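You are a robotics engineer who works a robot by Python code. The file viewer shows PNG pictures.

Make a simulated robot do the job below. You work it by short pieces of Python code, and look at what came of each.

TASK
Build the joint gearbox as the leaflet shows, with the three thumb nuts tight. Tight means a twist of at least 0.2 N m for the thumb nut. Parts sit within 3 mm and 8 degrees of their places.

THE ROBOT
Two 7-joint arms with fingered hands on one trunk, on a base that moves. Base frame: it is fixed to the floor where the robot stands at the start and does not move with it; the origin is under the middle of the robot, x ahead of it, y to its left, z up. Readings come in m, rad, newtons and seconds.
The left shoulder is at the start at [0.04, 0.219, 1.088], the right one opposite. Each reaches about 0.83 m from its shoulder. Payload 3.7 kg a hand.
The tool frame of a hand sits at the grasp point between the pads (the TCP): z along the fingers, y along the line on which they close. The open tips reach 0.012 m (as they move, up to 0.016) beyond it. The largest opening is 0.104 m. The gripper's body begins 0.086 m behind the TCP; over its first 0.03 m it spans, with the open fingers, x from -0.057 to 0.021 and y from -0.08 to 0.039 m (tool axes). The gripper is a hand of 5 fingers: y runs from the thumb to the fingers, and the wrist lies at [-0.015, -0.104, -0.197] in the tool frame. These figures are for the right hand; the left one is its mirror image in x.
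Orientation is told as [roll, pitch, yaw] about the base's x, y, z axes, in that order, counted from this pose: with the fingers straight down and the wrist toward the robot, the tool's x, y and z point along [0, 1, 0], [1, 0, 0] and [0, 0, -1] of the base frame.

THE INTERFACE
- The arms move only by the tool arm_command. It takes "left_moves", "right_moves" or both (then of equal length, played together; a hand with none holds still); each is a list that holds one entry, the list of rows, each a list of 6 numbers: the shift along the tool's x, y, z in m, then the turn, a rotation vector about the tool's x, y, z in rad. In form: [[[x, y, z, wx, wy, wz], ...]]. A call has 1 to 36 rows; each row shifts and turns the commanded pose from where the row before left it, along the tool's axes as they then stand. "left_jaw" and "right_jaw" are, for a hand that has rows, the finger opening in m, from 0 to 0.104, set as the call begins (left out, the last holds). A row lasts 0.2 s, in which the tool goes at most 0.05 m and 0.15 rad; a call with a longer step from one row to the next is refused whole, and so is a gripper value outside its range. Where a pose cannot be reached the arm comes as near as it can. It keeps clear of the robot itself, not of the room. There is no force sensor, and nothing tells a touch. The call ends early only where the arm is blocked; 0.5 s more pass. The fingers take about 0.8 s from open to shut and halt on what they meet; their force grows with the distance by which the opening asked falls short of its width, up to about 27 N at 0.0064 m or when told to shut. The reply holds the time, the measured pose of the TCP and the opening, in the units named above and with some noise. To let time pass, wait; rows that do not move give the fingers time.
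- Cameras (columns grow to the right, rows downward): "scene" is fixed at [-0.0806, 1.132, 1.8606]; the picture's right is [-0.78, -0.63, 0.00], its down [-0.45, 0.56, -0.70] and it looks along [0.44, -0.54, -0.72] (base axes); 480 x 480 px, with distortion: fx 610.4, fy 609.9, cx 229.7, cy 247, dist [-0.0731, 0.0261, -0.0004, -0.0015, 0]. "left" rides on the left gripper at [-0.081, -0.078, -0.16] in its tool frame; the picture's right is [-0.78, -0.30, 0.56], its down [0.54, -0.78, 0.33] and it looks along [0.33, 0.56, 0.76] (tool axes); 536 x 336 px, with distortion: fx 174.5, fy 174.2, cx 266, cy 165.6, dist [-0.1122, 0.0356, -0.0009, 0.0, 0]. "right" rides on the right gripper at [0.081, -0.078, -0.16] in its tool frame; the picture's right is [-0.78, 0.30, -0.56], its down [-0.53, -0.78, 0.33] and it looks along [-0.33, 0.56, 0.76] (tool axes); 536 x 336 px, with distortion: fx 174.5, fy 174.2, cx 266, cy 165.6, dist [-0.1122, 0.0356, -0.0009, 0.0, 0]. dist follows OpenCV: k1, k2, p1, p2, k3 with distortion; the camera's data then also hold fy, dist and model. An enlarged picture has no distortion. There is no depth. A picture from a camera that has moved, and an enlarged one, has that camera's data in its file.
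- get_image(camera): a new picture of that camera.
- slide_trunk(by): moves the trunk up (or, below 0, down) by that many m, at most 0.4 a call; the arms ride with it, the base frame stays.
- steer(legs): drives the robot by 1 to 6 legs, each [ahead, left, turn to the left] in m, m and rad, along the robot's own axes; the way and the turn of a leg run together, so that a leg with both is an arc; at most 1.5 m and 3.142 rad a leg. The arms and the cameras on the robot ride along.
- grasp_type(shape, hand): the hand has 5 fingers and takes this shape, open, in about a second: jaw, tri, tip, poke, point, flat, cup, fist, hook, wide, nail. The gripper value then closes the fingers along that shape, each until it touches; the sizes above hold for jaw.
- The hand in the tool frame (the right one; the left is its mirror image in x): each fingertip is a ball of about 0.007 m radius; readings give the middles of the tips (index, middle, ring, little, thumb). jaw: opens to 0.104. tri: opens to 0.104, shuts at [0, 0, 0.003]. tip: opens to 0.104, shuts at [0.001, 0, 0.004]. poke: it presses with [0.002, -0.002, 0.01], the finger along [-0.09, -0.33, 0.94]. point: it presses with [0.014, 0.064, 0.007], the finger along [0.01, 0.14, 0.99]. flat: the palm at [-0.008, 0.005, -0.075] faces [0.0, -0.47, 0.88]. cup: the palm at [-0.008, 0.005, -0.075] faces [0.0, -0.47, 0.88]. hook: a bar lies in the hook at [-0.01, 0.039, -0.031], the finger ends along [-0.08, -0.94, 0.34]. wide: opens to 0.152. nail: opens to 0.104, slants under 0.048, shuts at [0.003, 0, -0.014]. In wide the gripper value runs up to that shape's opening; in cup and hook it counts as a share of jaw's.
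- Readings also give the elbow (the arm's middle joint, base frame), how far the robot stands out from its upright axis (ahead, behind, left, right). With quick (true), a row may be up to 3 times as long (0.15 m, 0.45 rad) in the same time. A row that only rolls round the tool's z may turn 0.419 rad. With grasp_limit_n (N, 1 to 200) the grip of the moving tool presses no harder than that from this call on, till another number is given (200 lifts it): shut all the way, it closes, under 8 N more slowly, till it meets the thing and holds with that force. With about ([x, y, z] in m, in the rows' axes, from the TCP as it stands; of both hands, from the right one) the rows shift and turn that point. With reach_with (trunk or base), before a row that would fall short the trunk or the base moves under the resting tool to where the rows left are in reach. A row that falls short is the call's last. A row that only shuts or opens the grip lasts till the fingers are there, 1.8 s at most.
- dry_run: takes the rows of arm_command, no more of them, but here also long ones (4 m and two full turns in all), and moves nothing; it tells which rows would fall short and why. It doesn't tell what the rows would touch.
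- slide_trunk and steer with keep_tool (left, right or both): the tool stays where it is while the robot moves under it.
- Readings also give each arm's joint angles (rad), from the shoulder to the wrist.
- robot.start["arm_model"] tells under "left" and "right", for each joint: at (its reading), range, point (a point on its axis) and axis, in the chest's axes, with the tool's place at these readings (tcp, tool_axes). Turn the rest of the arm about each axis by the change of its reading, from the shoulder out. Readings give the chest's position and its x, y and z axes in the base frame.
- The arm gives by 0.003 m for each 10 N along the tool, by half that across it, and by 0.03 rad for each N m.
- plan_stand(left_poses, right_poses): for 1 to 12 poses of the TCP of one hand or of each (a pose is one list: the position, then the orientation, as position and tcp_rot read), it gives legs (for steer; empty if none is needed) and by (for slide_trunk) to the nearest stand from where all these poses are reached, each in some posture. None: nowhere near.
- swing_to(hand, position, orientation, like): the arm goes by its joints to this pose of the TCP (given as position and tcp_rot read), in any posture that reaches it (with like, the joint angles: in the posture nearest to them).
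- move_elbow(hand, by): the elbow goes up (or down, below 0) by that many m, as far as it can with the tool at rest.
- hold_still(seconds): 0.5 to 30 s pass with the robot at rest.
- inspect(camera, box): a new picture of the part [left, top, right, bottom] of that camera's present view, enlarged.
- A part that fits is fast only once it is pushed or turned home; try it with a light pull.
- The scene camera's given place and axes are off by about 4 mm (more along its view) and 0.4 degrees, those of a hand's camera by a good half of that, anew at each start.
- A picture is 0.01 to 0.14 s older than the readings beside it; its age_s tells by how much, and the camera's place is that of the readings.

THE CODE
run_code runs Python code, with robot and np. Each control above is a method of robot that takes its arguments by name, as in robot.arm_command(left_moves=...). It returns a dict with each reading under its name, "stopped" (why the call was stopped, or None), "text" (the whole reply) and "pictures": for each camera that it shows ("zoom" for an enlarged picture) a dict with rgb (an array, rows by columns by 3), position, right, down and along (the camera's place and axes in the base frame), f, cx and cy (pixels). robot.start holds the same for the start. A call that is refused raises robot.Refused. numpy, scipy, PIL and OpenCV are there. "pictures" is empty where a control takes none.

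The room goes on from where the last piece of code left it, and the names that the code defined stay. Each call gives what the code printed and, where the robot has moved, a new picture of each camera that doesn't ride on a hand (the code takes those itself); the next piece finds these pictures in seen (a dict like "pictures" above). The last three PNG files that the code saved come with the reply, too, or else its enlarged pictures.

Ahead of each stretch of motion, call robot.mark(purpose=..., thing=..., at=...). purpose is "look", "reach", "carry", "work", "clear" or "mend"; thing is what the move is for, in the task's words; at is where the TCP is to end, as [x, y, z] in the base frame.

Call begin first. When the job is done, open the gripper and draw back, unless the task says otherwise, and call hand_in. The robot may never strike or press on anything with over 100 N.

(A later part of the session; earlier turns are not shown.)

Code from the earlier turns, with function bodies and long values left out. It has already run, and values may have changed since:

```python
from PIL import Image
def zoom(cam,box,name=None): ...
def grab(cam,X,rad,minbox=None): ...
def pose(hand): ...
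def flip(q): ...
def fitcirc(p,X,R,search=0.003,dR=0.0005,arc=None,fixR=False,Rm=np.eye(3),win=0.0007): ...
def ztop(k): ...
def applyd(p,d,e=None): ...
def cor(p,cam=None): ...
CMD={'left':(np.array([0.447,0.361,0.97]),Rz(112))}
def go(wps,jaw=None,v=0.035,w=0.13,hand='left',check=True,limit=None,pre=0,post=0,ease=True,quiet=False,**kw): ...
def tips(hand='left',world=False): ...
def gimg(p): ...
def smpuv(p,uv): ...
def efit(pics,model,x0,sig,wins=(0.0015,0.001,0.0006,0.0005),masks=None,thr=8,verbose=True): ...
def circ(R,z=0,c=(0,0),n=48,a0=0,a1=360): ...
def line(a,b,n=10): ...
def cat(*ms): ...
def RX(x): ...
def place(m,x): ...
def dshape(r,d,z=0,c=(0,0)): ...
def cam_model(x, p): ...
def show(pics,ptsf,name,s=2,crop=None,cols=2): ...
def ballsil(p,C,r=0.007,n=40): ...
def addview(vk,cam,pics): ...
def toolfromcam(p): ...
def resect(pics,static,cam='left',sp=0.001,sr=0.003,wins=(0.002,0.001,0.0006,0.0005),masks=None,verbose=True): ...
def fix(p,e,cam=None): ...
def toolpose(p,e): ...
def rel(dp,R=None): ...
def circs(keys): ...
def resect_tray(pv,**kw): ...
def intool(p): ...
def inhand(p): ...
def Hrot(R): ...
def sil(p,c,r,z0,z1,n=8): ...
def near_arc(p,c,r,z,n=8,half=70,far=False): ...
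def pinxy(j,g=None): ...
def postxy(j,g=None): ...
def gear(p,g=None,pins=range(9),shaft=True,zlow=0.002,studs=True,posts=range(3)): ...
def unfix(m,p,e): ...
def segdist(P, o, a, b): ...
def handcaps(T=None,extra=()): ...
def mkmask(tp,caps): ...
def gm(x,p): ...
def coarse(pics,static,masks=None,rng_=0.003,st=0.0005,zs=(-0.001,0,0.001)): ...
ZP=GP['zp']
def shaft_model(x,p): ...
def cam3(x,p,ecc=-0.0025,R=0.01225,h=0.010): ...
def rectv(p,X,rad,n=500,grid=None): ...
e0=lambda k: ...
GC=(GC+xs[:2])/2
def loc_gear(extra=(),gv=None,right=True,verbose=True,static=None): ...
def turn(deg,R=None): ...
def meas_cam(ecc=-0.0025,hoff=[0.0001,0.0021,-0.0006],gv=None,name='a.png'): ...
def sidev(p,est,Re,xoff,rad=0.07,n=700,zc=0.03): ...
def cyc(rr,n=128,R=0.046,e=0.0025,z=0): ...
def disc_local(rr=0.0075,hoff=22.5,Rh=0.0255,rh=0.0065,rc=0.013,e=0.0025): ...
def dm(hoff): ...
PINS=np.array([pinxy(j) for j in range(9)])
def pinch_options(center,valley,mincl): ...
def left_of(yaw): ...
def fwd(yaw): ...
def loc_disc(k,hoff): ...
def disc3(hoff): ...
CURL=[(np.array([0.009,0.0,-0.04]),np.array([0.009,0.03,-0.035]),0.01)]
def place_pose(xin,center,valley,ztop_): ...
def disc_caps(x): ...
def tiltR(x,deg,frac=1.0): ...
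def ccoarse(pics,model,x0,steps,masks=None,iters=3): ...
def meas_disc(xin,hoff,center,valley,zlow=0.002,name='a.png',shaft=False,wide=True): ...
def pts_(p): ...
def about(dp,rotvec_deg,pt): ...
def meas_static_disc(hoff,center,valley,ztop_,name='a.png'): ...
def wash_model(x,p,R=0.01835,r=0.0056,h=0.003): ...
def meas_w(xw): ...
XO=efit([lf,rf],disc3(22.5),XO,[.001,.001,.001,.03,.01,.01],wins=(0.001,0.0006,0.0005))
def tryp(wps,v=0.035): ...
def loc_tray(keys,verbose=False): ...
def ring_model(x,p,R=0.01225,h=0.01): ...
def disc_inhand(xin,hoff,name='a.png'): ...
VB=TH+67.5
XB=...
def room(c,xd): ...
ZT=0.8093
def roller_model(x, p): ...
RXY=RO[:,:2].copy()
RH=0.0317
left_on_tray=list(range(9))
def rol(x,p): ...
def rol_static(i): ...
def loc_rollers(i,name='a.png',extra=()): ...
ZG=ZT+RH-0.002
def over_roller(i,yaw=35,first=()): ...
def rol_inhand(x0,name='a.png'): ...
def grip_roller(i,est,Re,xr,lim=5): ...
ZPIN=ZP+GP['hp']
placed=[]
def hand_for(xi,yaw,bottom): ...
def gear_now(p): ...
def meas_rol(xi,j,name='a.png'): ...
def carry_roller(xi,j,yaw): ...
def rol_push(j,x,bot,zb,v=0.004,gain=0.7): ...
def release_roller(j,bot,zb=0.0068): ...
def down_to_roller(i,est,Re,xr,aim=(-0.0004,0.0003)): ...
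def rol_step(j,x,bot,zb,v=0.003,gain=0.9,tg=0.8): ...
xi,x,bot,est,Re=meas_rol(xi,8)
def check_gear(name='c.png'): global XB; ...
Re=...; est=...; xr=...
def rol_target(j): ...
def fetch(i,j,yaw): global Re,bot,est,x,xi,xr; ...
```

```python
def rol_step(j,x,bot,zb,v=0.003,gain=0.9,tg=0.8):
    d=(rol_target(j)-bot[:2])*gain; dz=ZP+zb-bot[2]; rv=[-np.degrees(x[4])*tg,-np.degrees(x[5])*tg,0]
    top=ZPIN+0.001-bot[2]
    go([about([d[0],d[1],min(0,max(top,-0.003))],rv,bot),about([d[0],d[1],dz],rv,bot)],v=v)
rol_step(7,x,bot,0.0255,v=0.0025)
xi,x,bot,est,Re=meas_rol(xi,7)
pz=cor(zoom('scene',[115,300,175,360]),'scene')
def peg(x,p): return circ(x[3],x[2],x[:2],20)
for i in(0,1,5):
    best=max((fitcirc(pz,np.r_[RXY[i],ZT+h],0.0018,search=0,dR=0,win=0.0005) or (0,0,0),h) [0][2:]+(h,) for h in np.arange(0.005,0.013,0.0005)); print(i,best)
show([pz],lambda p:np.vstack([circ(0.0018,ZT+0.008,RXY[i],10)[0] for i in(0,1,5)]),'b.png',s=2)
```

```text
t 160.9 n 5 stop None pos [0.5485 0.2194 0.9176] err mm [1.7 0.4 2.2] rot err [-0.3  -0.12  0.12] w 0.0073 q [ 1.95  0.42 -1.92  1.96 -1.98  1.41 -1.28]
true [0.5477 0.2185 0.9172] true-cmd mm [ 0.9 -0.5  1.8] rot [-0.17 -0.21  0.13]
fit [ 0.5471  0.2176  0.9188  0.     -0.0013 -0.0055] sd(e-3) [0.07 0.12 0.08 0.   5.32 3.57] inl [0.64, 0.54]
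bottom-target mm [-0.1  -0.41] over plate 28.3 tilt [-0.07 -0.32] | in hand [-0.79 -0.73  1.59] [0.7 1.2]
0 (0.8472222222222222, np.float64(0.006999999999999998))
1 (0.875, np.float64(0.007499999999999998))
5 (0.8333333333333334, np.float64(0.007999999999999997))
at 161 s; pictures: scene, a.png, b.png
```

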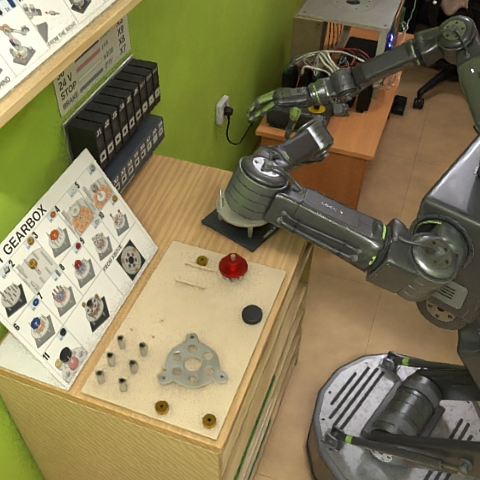

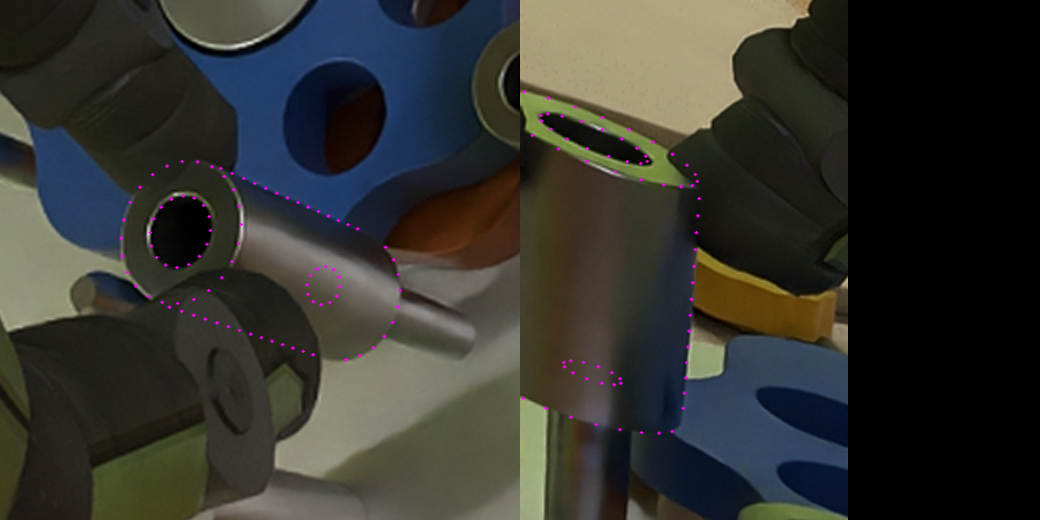

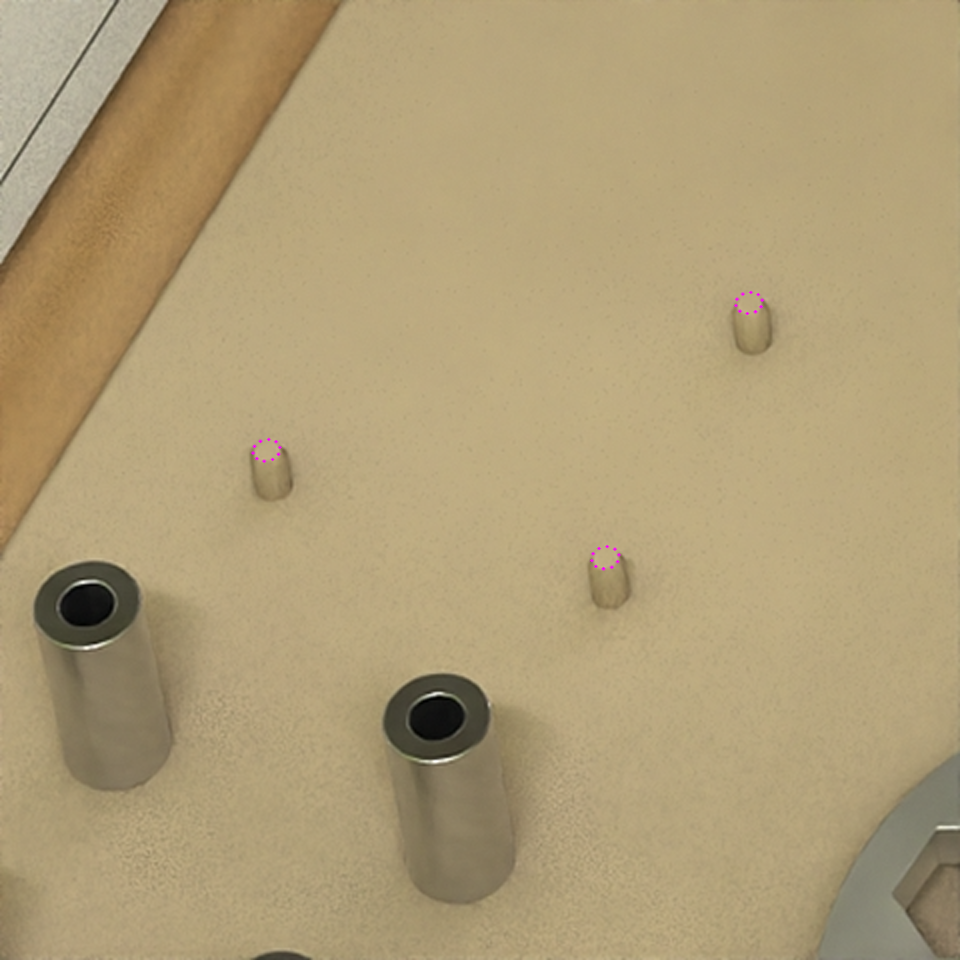

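```python
go([rel([0,0.00025,-0.001]),rel([0,0.00025,-0.0062])],v=0.002)
xi,x,bot,est,Re=meas_rol(xi,7)
```

```text
t 162.2 n 5 stop None pos [0.5486 0.2185 0.9106] err mm [ 1.8 -0.7  1.4] rot err [-0.3  -0.12  0.12] w 0.0073 q [ 1.94  0.42 -1.92  1.96 -2.    1.41 -1.26]
true [0.5475 0.2183 0.9096] true-cmd mm [ 0.7 -0.9  0.4] rot [-0.14 -0.28  0.12]
fit [ 0.5471  0.2176  0.911   0.      0.0036 -0.0097] sd(e-3) [0.08 0.12 0.09 0.   5.44 4.45] inl [0.63, 0.58]
bottom-target mm [ 0.02 -0.21] over plate 20.55 tilt [ 0.2  -0.55] | in hand [-0.56 -0.62  1.46] [0.9 1. ]
at 162 s; pictures: scene, a.png
```

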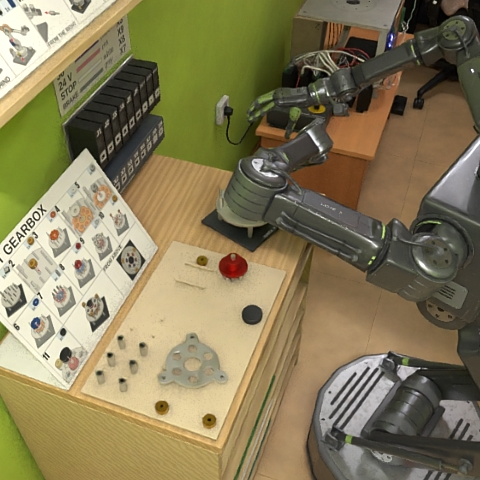

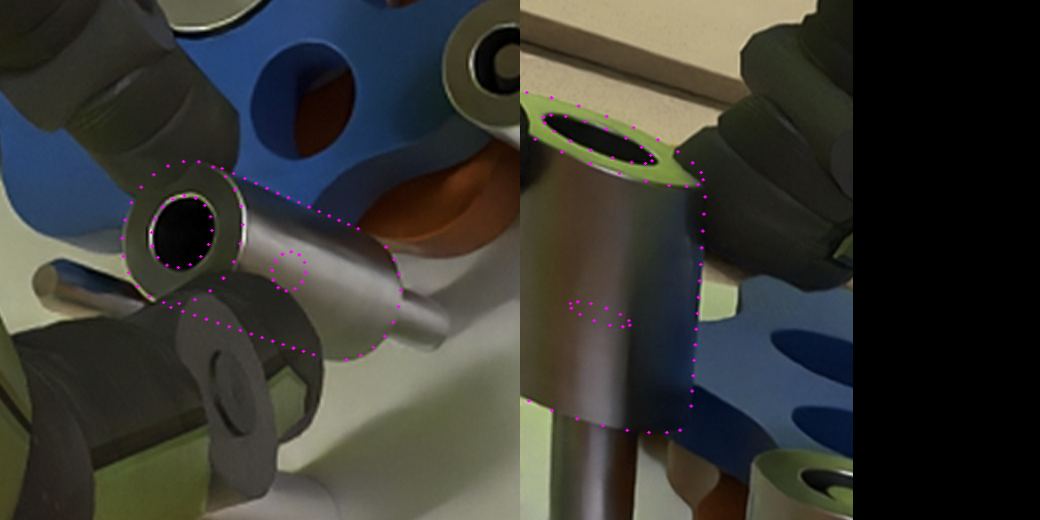

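```python
go([rel([0.0002,0.0002,-0.0112]),rel([0.0014,0.0007,-0.0122])],v=0.004)
xi,x,bot,est,Re=meas_rol(xi,7); Image.open('a.png').save('b.png')
def peg_static(i): return lambda p:cat(circ(0.0017,ZT+0.008,RXY[i],16),sil(p,RXY[i],0.0025,ZT+0.001,ZT+0.005,5))
def loc_rollers(i,name='a.png'):
    tp=pose('left'); mk=mkmask(tp,handcaps(extra=CURL)); full=cor(robot.get_image(camera='left')['pictures']['left'],'left')
    pics=[dict(grab('left',np.r_[RXY[i],ZT+0.016],0.022),key=i)]
    for k in sorted(range(9),key=lambda k:np.linalg.norm(RXY[k]-RXY[i]))[1:]:
        X=np.r_[RXY[k],ZT+0.004]
        if len(pics)<4 and mk(np.array([X,X+[0,0,0.004 if k not in left_on_tray else 0.028]]),full).all(): pics.append(dict(grab('left',X+[0,0,0.006],0.02),key=k))
    st=lambda p:(rol_static if p['key'] in left_on_tray else peg_static)(p['key'])(p)
    d=coarse([cor(pics[0])],st,mk,0.003,zs=(0,)); pre=[applyd(p,np.zeros(6),np.r_[-d,0,0,0]) for p in pics]
    e=resect(pre,st,sp=0.0012,sr=0.002,wins=(0.0012,0.0008,0.0005),masks=mk,verbose=False); e[:3]-=d
    est,Re=toolpose(pics[0],e); pf=fix(pics[0],e)
    x=efit([pf],rol,np.r_[RXY[i],ZT+RH,0,0,0],[.001,.001,0,0,0,0],wins=(0.001,0.0006,0.0005),masks=mk,verbose=False)
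    print('views',[p['key'] for p in pics],'true',est.round(4),'true-cmd',((est-CMD['left'][0])*1000).round(1),'roller-known',((x[:2]-RXY[i])*1000).round(1),'roller in hand',(Hrot(Re).T@(x[:3]-est)*1000).round(1))
    show([pf],lambda p:np.vstack([rol(x,p)[0]]+[peg_static(k)(p)[0] for k in range(9) if k not in left_on_tray]),name,s=1.5); return est,Re,x
if bot[2]-ZP<0.0095:
    first=release_roller(7,bot,0.008)
    est,Re,xr=over_roller(2,first=first)
    ps=check_gear()
```

```text
t 163.5 n 5 stop None pos [0.5479 0.2204 0.8981] err mm [-0.3  0.5  1.1] rot err [-0.3  -0.12  0.12] w 0.0073 q [ 1.92  0.41 -1.94  1.96 -2.03  1.4  -1.25]
true [0.5478 0.2195 0.8971] true-cmd mm [-0.5 -0.5  0. ] rot [-0.15 -0.28  0.07]
fit [ 0.5473  0.2186  0.8984  0.     -0.0228 -0.0098] sd(e-3) [0.07 0.12 0.1  0.   5.1  3.58] inl [0.65, 0.56]
bottom-target mm [ 0.22 -0.02] over plate 7.94 tilt [-1.31 -0.56] | in hand [-0.65 -0.67  1.36] [-0.5  1.4]
t 169.1 n 16 stop None pos [0.5061 0.6844 0.8622] err mm [-0.5 -0.6  1.2] rot err [-0.13 -0.02 -0.11] w 0.0252 q [ 1.96  1.56 -2.06  1.82 -2.13  1.09 -2.12]
[[ 0.0005  0.0211  0.0038]
 [ 0.0006 -0.0214  0.0027]]
views [2, 1, 6, 5] true [0.5056 0.6842 0.8599] true-cmd [-0.9 -0.8 -1.1] roller-known [ 0.  -0.1] roller in hand [  0.5  -0.8 -18.9]
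blue [-0.96  2.2 ] 0.41 room [np.float64(7.66), np.float64(8.21), np.float64(8.72), np.float64(9.08), np.float64(8.76), np.float64(7.41), np.float64(6.83), np.float64(6.84), np.float64(7.17)]
at 169 s; pictures: scene, b.png, a.png, c.png
```

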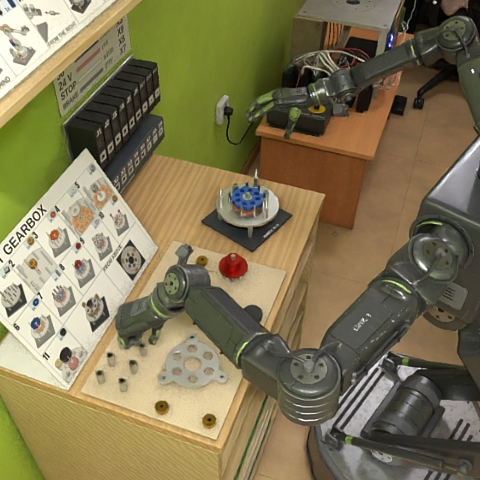

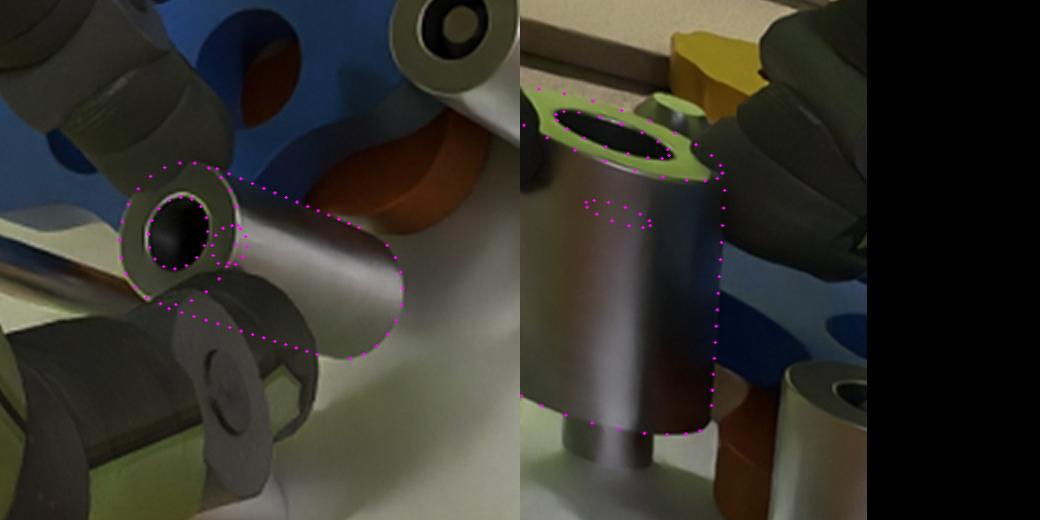

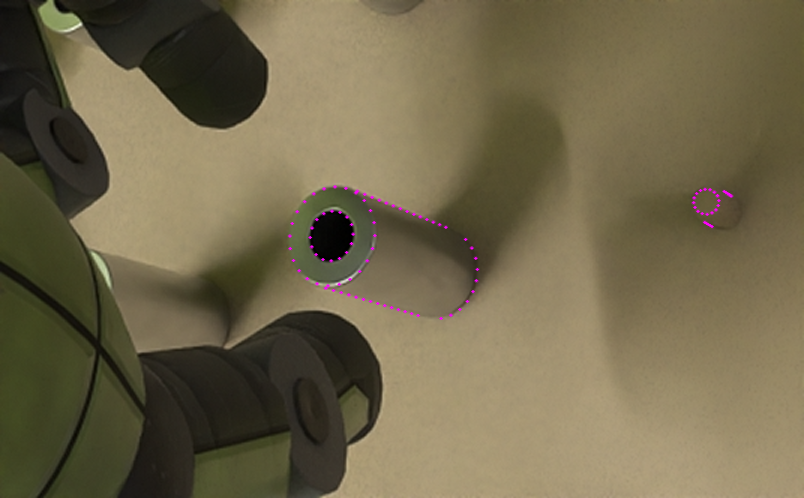

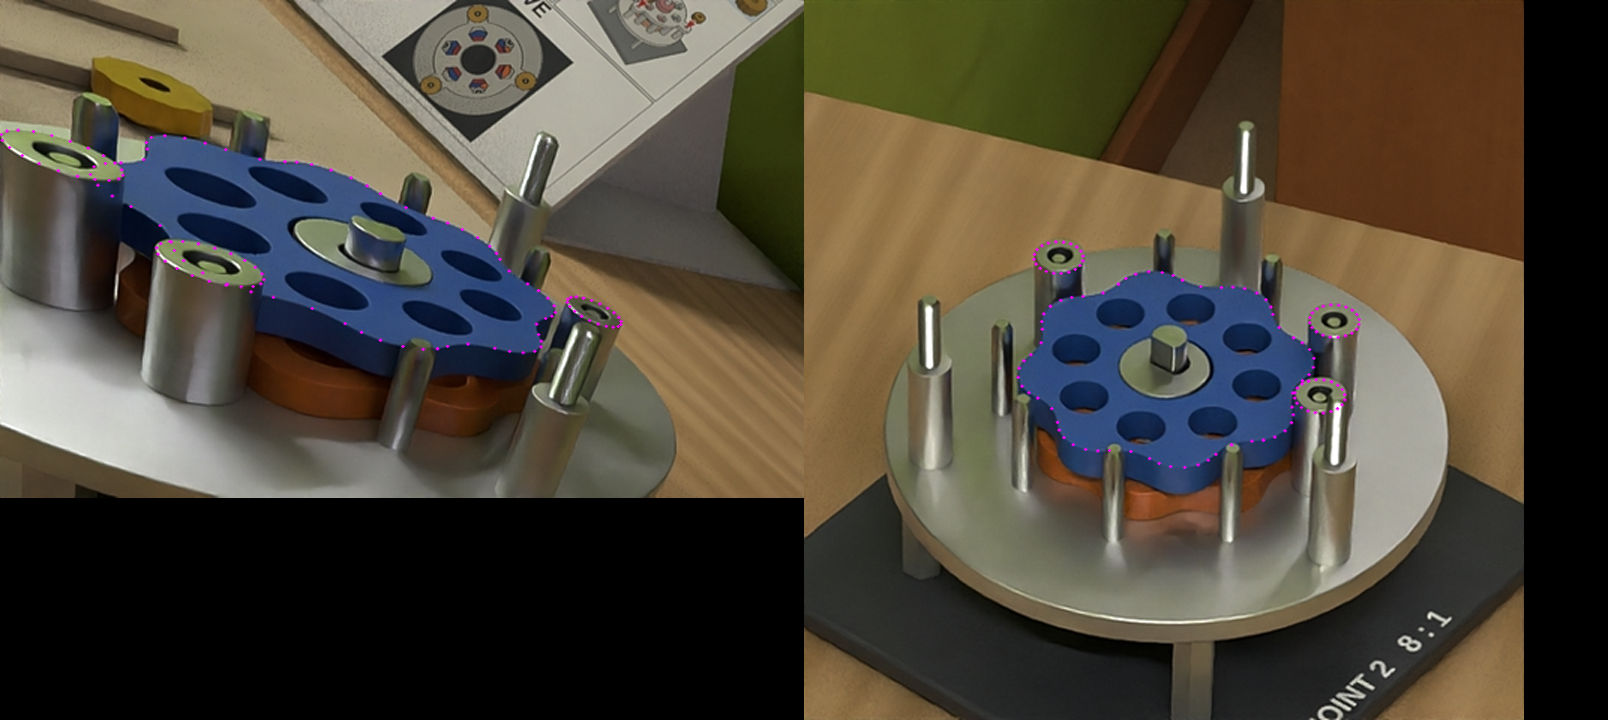

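```python
import inspect as _i
robot.mark(purpose='reach',thing='roller',at=[float(RXY[2][0]),float(RXY[2][1]),float(ZG)])
fetch(2,6,-16); print(rol_target(6)-PINS[6])
```

```text
t 169.9 n 3 stop None pos [0.5068 0.6856 0.8417] err mm [0.1 0.7 2. ] rot err [-0.13 -0.02 -0.11] w 0.0252 q [ 1.92  1.55 -2.08  1.81 -2.16  1.03 -2.08]
views [2, 1, 6, 5] true [0.5068 0.6843 0.8403] true-cmd [ 0.1 -0.6  0.6] roller-known [-0. -0.] roller in hand [-0.4 -0.1  0.7]
t 171.4 n 1 stop None pos [0.5067 0.6858 0.8415] err mm [-0.   0.9  1.8] rot err [-0.19  0.08 -0.11] w 0.0056 q [ 1.92  1.55 -2.08  1.81 -2.16  1.03 -2.08]
[[-0.0008  0.0098  0.0054]
 [-0.0002 -0.0134  0.0035]]
t 172.9 n 5 stop None pos [0.507  0.6853 0.8831] err mm [0.3 0.4 1.4] rot err [-0.19  0.08 -0.11] w 0.0052 q [ 1.97  1.56 -2.    1.82 -2.1   1.15 -2.16]
in hand mm [-0.99 -0.35  0.72] tilt [ 0.55 -0.1 ] w 0.0052
t 177.2 n 17 stop None pos [0.5534 0.2527 0.9271] err mm [-0.6  2.3  2.6] rot err [ 0.04  0.24 -0.1 ] w 0.0061 q [ 1.94  0.69 -1.9   1.99 -1.93  1.05 -1.98]
true [0.5541 0.2511 0.9253] true-cmd mm [0.1 0.7 0.9] rot [ 0.05  0.04 -0.09]
fit [0.5536 0.2505 0.9261 0.     0.013  0.0318] sd(e-3) [0.07 0.08 0.06 0.   4.48 3.43] inl [0.69, 0.71]
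bottom-target mm [-0.53  1.62] over plate 35.66 tilt [0.74 1.82] | in hand [-0.35 -0.68  0.78] [0.7 1.8]
[-0.0005  0.0002]
at 177 s; pictures: scene, b.png, a.png
```

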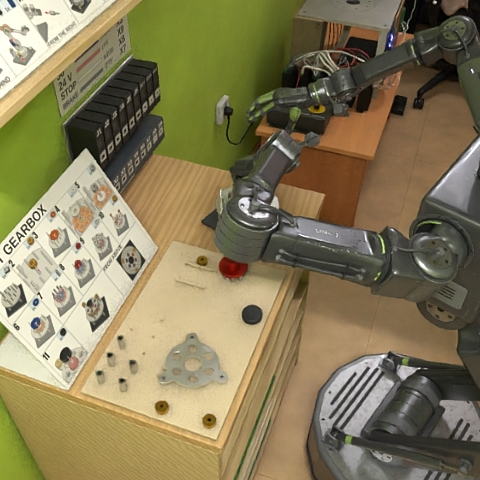

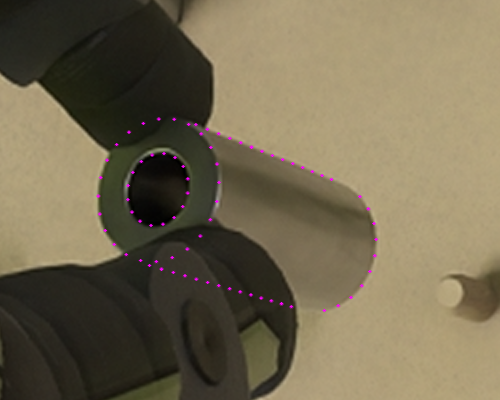

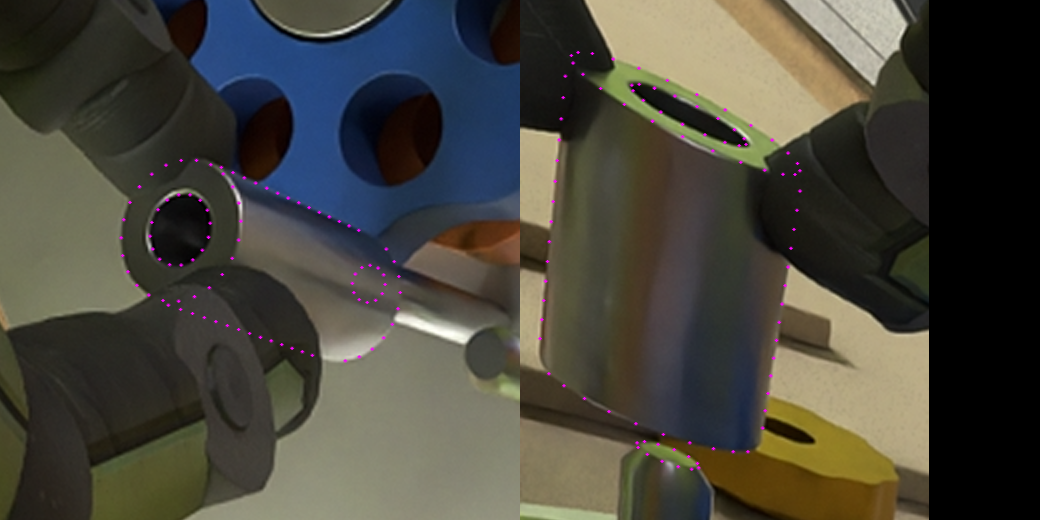

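```python
j=6
rol_step(j,x,bot,0.0255); xi,x,bot,est,Re=meas_rol(xi,j)
```

```text
t 178.3 n 5 stop None pos [0.5535 0.2511 0.9162] err mm [-0.2  1.9  1.8] rot err [ 0.11  0.06 -0.21] w 0.0061 q [ 1.92  0.7  -1.9   2.02 -2.    1.04 -1.93]
true [0.5534 0.2495 0.9162] true-cmd mm [-0.3  0.2  1.8] rot [ 0.27  0.04 -0.06]
fit [ 0.5527  0.2488  0.917   0.      0.0109 -0.0125] sd(e-3) [0.07 0.08 0.06 0.   4.47 3.6 ] inl [0.67, 0.69]
bottom-target mm [-0.   -0.16] over plate 26.55 tilt [ 0.62 -0.71] | in hand [-0.39 -0.8   0.89] [1.3 0.8]
at 178 s; pictures: scene, a.png
```

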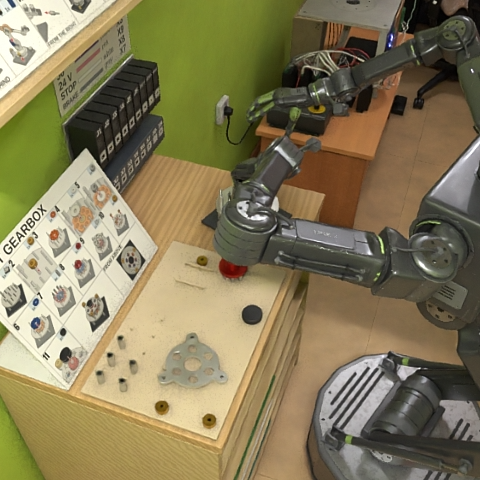

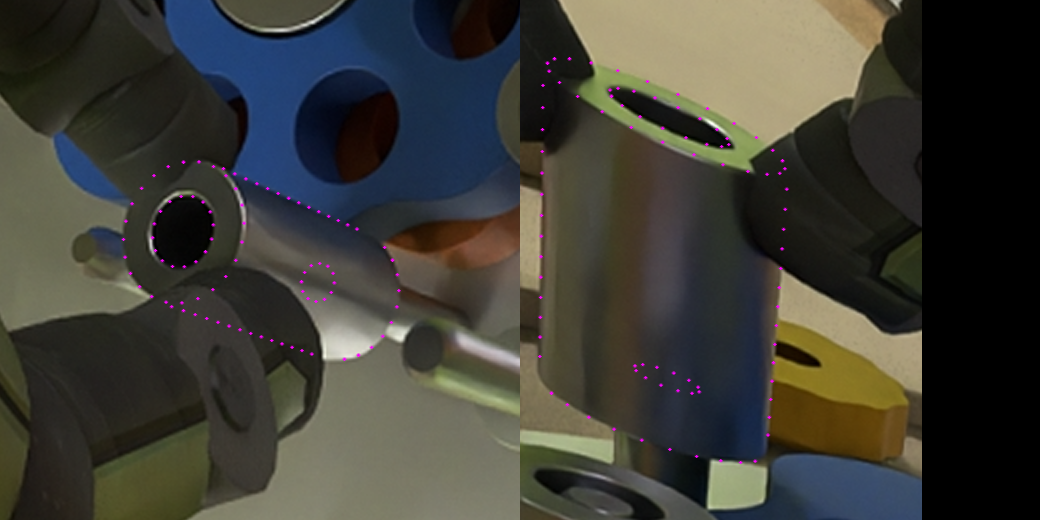

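```python
go([rel([-0.0002,0.0002,-0.007])],v=0.003); xi,x,bot,est,Re=meas_rol(xi,j)
```

```text
t 179.1 n 4 stop None pos [0.5545 0.2509 0.9105] err mm [1.  1.5 3.1] rot err [ 0.19  0.34 -0.1 ] w 0.0061 q [ 1.9   0.7  -1.91  2.02 -2.02  1.03 -1.92]
true [0.5536 0.2493 0.9092] true-cmd mm [ 0.1 -0.1  1.8] rot [ 0.26  0.11 -0.11]
fit [0.5531 0.2487 0.9102 0.     0.0112 0.0025] sd(e-3) [0.07 0.08 0.07 0.   4.99 3.46] inl [0.63, 0.6]
bottom-target mm [-0.07 -0.22] over plate 19.7 tilt [0.64 0.14] | in hand [-0.27 -0.68  1.01] [1.1 1.6]
at 179 s; pictures: scene, a.png
```

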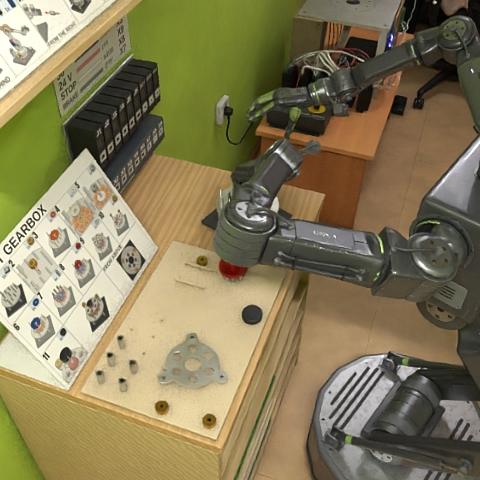

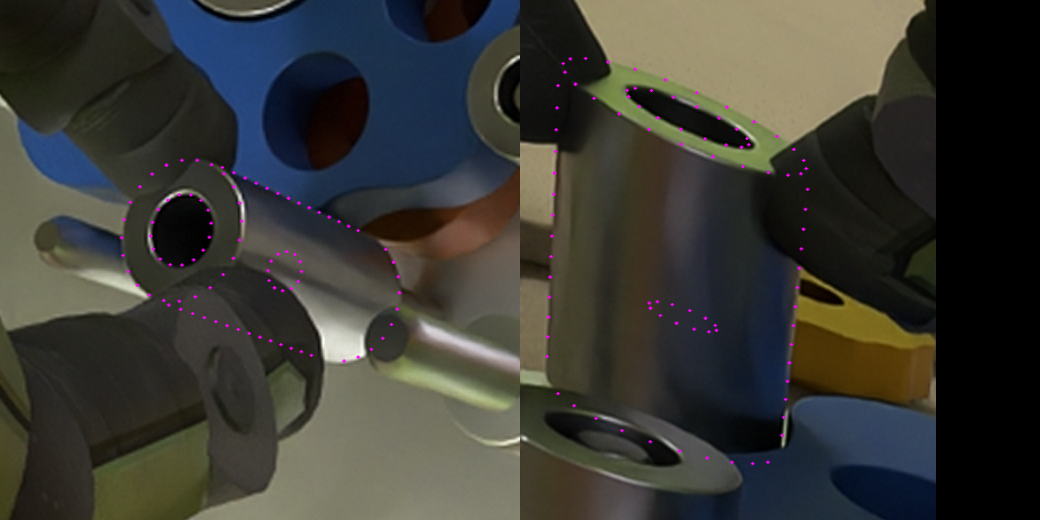

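```python
go([rel([0,0.0002,ZP+0.008-bot[2]])],v=0.004); xi,x,bot,est,Re=meas_rol(xi,j,'b.png')
if bot[2]-ZP<0.0092:
    first=release_roller(j,bot,0.008); est,Re,xr=over_roller(6,first=first); _=check_gear()
```

```text
t 180.3 n 5 stop None pos [0.5536 0.2499 0.8978] err mm [0.1 0.3 2.1] rot err [ 0.19  0.34 -0.21] w 0.0061 q [ 1.88  0.69 -1.92  2.02 -2.06  1.02 -1.9 ]
true [0.5535 0.249  0.8971] true-cmd mm [ 0.  -0.6  1.4] rot [ 0.24  0.07 -0.15]
fit [ 0.5529  0.2482  0.8984  0.      0.0368 -0.0156] sd(e-3) [0.07 0.09 0.08 0.   5.5  4.87] inl [0.6, 0.49]
bottom-target mm [0.22 0.09] over plate 7.94 tilt [ 2.11 -0.89] | in hand [-0.38 -0.97  1.35] [2.8 1.1]
t 185.8 n 16 stop None pos [0.5555 0.7022 0.8644] err mm [1.6 1.4 3.4] rot err [-0.04 -0.24 -0.05] w 0.0273 q [ 1.93  1.4  -2.07  1.6  -2.05  1.   -2.16]
[[-0.0006  0.0213  0.0037]
 [ 0.0006 -0.0219  0.0036]]
views [6, 5, 2, 1] true [0.5558 0.7006 0.8631] true-cmd [ 1.9 -0.2  2.1] roller-known [0. 0.] roller in hand [ -2.    0.5 -22.1]
blue [-0.76  2.08] 0.2 room [np.float64(7.53), np.float64(7.97), np.float64(8.43), np.float64(8.81), np.float64(8.77), np.float64(7.71), np.float64(7.11), np.float64(7.01), np.float64(7.19)]
at 186 s; pictures: scene, b.png, a.png, c.png
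```

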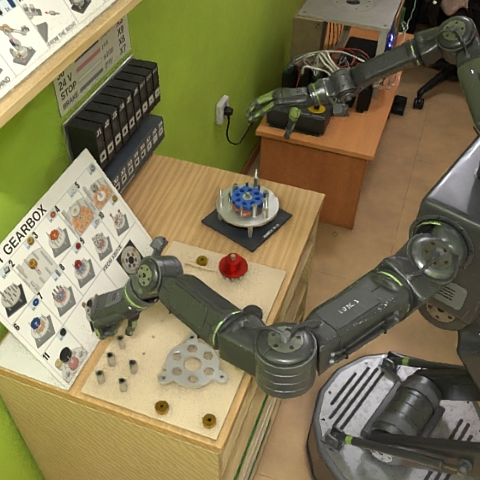

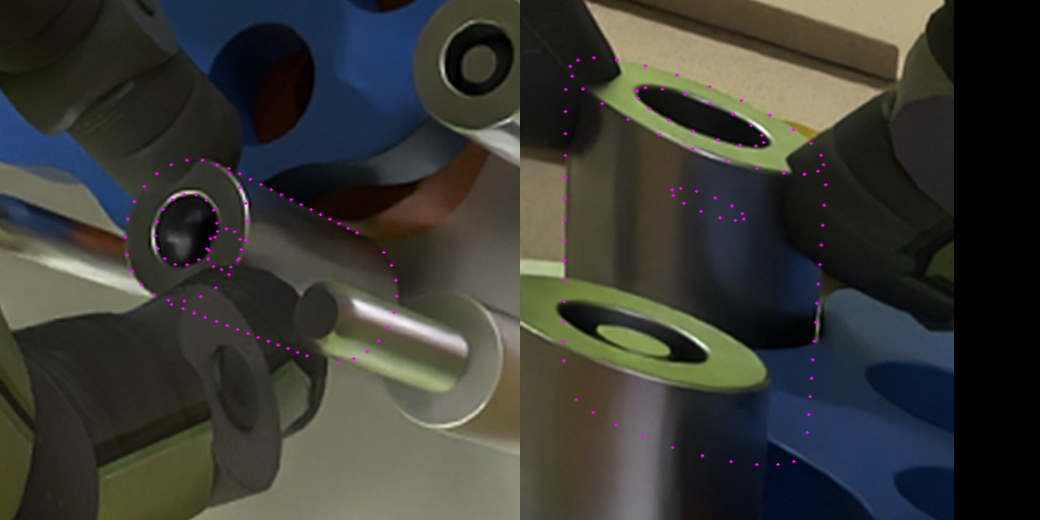

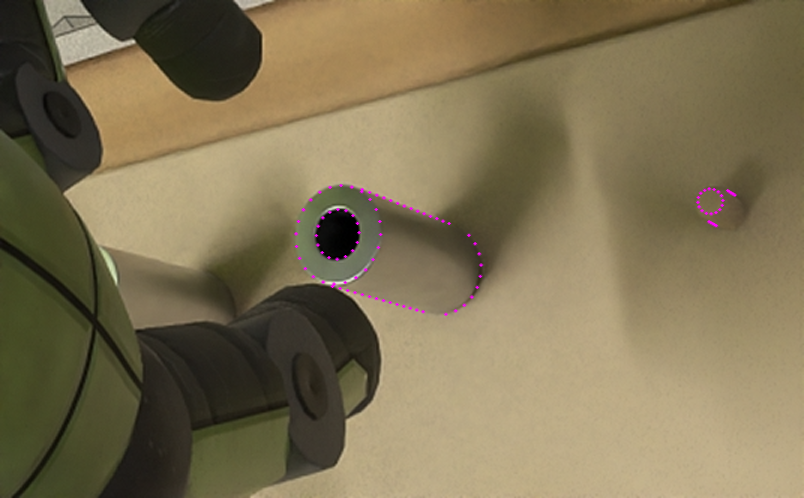

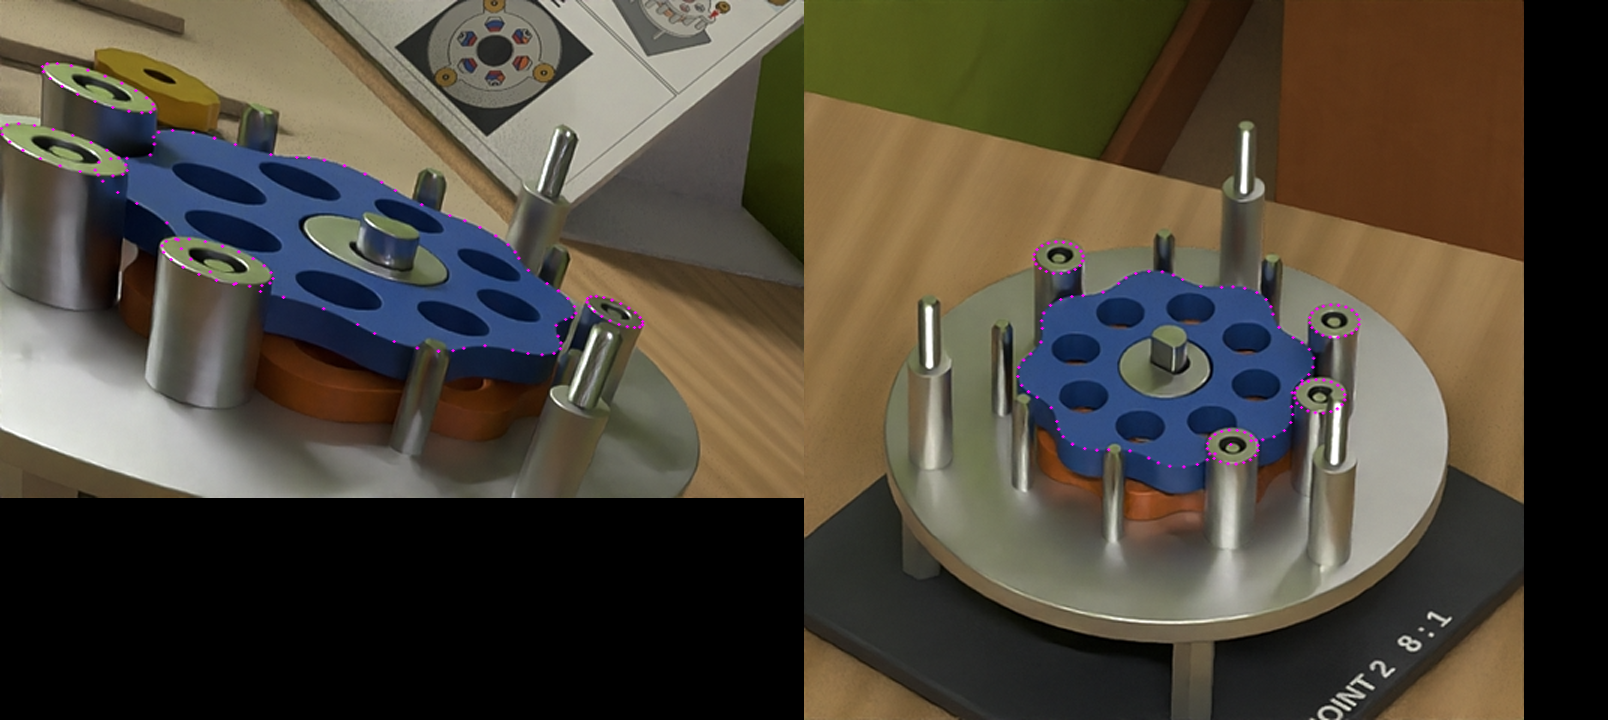

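```python
j=5
fetch(6,j,-5); print(rol_target(j)-PINS[j])
```

```text
t 186.8 n 5 stop None pos [0.5522 0.7001 0.8407] err mm [-0.8 -0.5  2.3] rot err [-0.08 -0.19 -0.05] w 0.0273 q [ 1.88  1.4  -2.08  1.6  -2.08  0.95 -2.11]
views [6, 5, 2, 1] true [0.554  0.6989 0.8399] true-cmd [ 1.  -1.7  1.4] roller-known [0. 0.] roller in hand [0.5 0.8 1.1]
t 188.3 n 1 stop None pos [0.5523 0.7004 0.8409] err mm [-0.7 -0.2  2.5] rot err [-0.08 -0.19 -0.05] w 0.0069 q [ 1.88  1.4  -2.08  1.6  -2.08  0.95 -2.11]
[[-0.0007  0.0112  0.0042]
 [ 0.0001 -0.0136  0.0032]]
t 189.7 n 5 stop None pos [0.5551 0.7009 0.8818] err mm [2.1 0.3 1.4] rot err [-0.04 -0.24 -0.05] w 0.0062 q [ 1.94  1.41 -2.02  1.61 -2.03  1.06 -2.19]
in hand mm [-0.62 -0.02  1.24] tilt [ 0.59 -0.11] w 0.0062
t 193.9 n 17 stop None pos [0.5767 0.2714 0.9246] err mm [-1.5  0.9  0.6] rot err [-0.11 -0.21  0.07] w 0.0066 q [ 1.94  0.67 -1.91  1.93 -1.97  1.13 -1.83]
true [0.5775 0.2694 0.924 ] true-cmd mm [-0.8 -1.1  0.1] rot [-0.06 -0.3   0.05]
fit [ 0.5771  0.2689  0.9251  0.      0.0031 -0.0061] sd(e-3) [0.07 0.08 0.06 0.   4.57 3.25] inl [0.69, 0.76]
bottom-target mm [-0.49 -0.57] over plate 34.65 tilt [ 0.18 -0.35] | in hand [-0.29 -0.57  1.11] [ 0.8 -0.1]
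[-0.0001  0.0005]
at 194 s; pictures: scene, b.png, a.png
```

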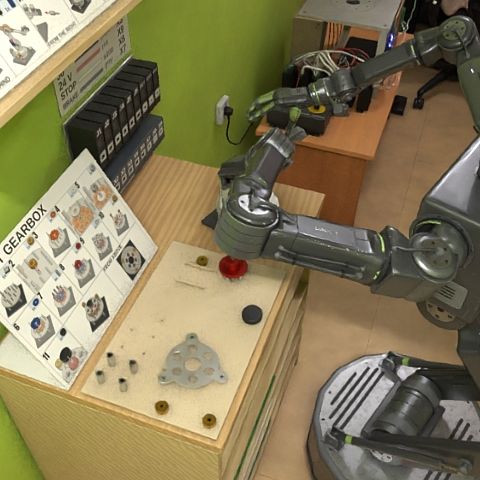

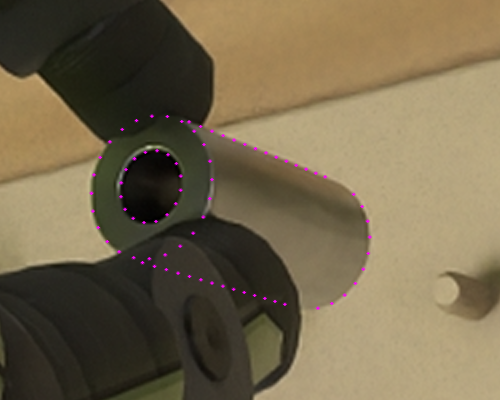

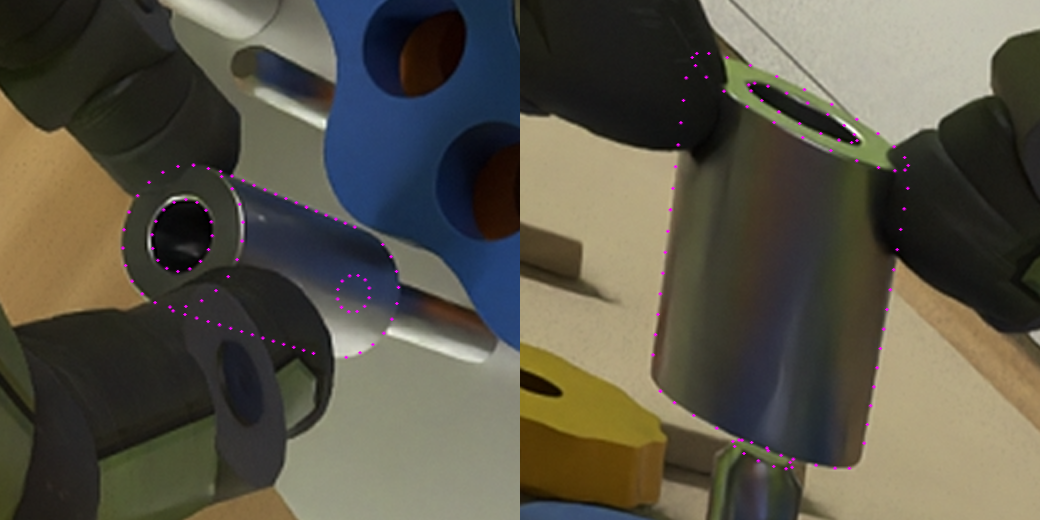

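```python
def lower_roller(j):
    global xi,x,bot,est,Re
    z0=xi[2]
    rol_step(j,x,bot,0.0252); xi,x,bot,est,Re=meas_rol(xi,j,'a.png')
    d=rol_target(j)-bot[:2]
    if abs(xi[2]-z0)>0.0012 or np.linalg.norm(d)>0.0009 or bot[2]-ZP>0.028: print('CHECK'); return False
    go([rel([0.8*d[0],0.8*d[1],-0.002]),rel([0.8*d[0],0.8*d[1],ZP+0.0125-bot[2]])],v=0.0035); xi,x,bot,est,Re=meas_rol(xi,j,'b.png')
    d=rol_target(j)-bot[:2]
    if abs(xi[2]-z0)>0.0012 or np.linalg.norm(d)>0.0012 or bot[2]-ZP>0.0145: print('CHECK'); return False
    go([rel([0.6*d[0],0.6*d[1],ZP+0.0075-bot[2]])],v=0.003); xi,x,bot,est,Re=meas_rol(xi,j,'c.png')
    return bot[2]-ZP<0.0092
ok=lower_roller(5); print(ok)
```

```text
t 195.0 n 5 stop None pos [0.5804 0.272  0.9165] err mm [1.6 0.9 2. ] rot err [ 0.1   0.3  -0.04] w 0.0066 q [ 1.92  0.67 -1.92  1.92 -1.97  1.12 -1.84]
true [0.5789 0.2703 0.9158] true-cmd mm [ 0.1 -0.8  1.3] rot [0.22 0.1  0.08]
fit [ 0.5787  0.2698  0.9168  0.     -0.0095  0.0104] sd(e-3) [0.07 0.09 0.07 0.   5.29 3.64] inl [0.65, 0.73]
bottom-target mm [ 0.55 -0.06] over plate 26.33 tilt [-0.55  0.59] | in hand [-0.2  -0.49  1.  ] [-0.   0.1]
t 196.5 n 6 stop None pos [0.5789 0.2713 0.9016] err mm [0.5 0.1 0.9] rot err [0.1  0.3  0.07] w 0.0063 q [ 1.89  0.66 -1.92  1.92 -2.01  1.1  -1.82]
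true [0.5786 0.2699 0.9016] true-cmd mm [ 0.2 -1.3  0.9] rot [0.17 0.21 0.11]
fit [ 0.5783  0.2696  0.9028  0.     -0.0028 -0.    ] sd(e-3) [0.08 0.09 0.08 0.   6.71 5.43] inl [0.58, 0.53]
bottom-target mm [ 0.51 -0.07] over plate 12.27 tilt [-0.16 -0.  ] | in hand [-0.28 -0.3   1.2 ] [ 0.4 -0.6]
t 197.1 n 2 stop None pos [0.5785 0.2712 0.8994] err mm [0.4 0.  3.5] rot err [ 0.03  0.2  -0.04] w 0.0063 q [ 1.88  0.67 -1.93  1.92 -2.02  1.1  -1.81]
true [0.5779 0.2703 0.8984] true-cmd mm [-0.2 -0.9  2.5] rot [0.14 0.15 0.04]
fit [ 0.5775  0.2698  0.9002  0.     -0.0339 -0.0066] sd(e-3) [0.08 0.09 0.08 0.   7.1  5.77] inl [0.58, 0.5]
bottom-target mm [-0.13 -0.8 ] over plate 9.78 tilt [-1.94 -0.38] | in hand [-0.4  -0.53  1.88] [-1.3 -1.1]
False
at 197 s; pictures: scene, a.png, b.png, c.png
```

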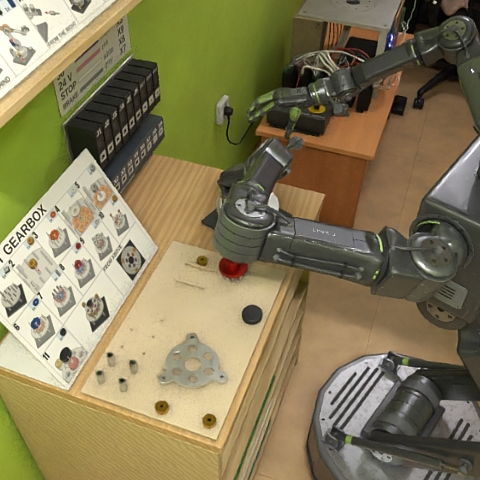

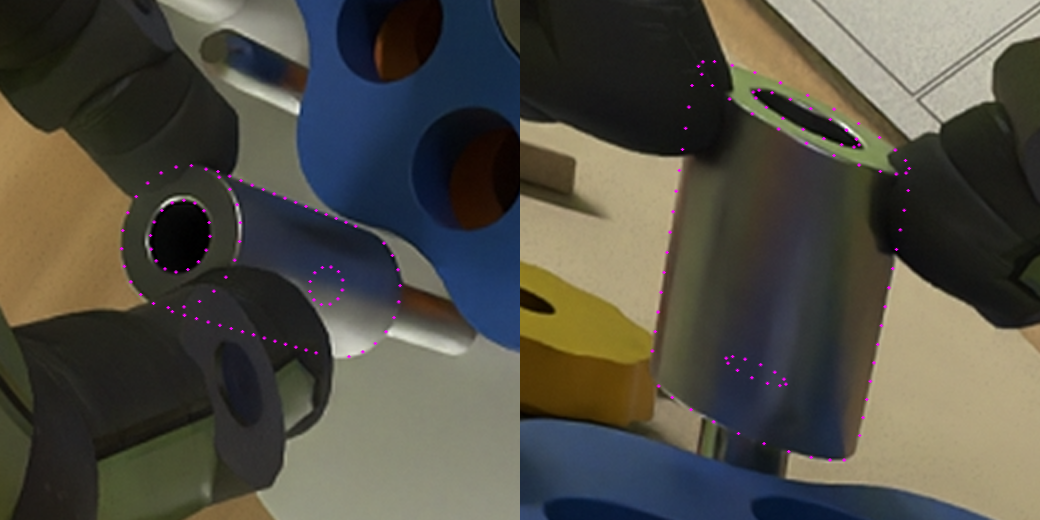

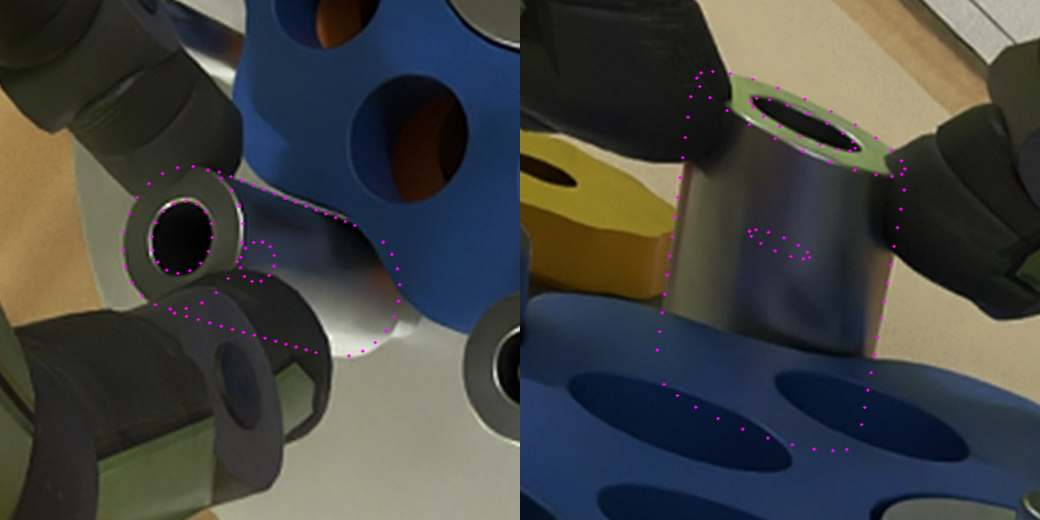

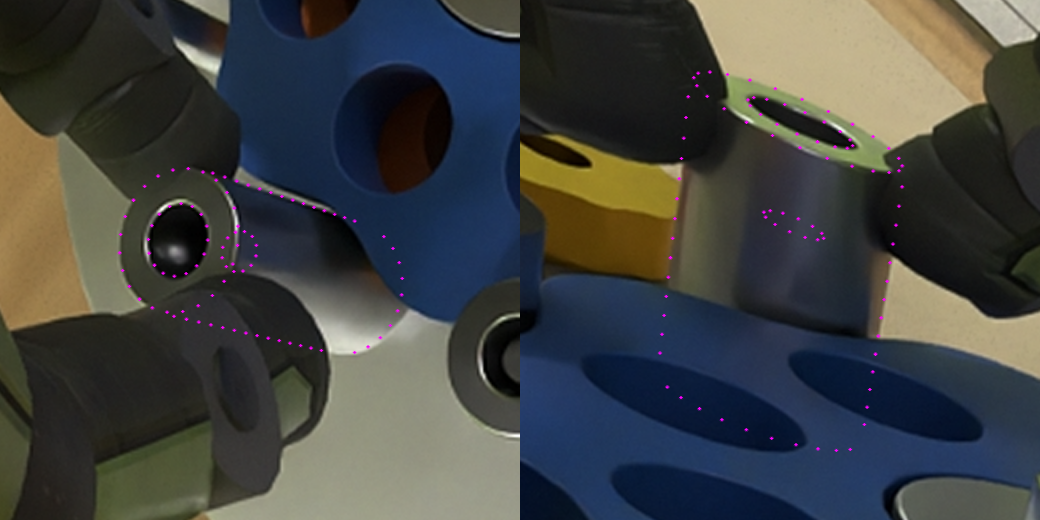

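```python
robot.mark(purpose='mend',thing='roller',at=[float(v) for v in CMD['left'][0]])
go([about([0,0.0003,0.003],[0.5,0,0],bot),about([-0.0003,0.0013,0.003],[1.5,0,0],bot),about([-0.0003,0.0013,-0.0005],[1.5,0,0],bot)],v=0.002); xi,x,bot,est,Re=meas_rol(xi,j,'c.png')
```

```text
t 198.6 n 5 stop None pos [0.5774 0.2715 0.8985] err mm [-0.4 -0.2  3.1] rot err [0.01 0.01 0.12] w 0.0062 q [ 1.91  0.65 -1.96  1.92 -2.02  1.11 -1.8 ]
true [0.5773 0.2703 0.8977] true-cmd mm [-0.5 -1.4  2.3] rot [ 0.05 -0.14  0.09]
fit [ 0.5772  0.2699  0.9001  0.     -0.0389 -0.0124] sd(e-3) [0.08 0.09 0.07 0.   7.39 5.93] inl [0.58, 0.47]
bottom-target mm [-0.19 -0.9 ] over plate 9.6 tilt [-2.23 -0.71] | in hand [-0.04 -0.37  2.34] [-3.  -1.3]
at 199 s; pictures: scene, c.png
```

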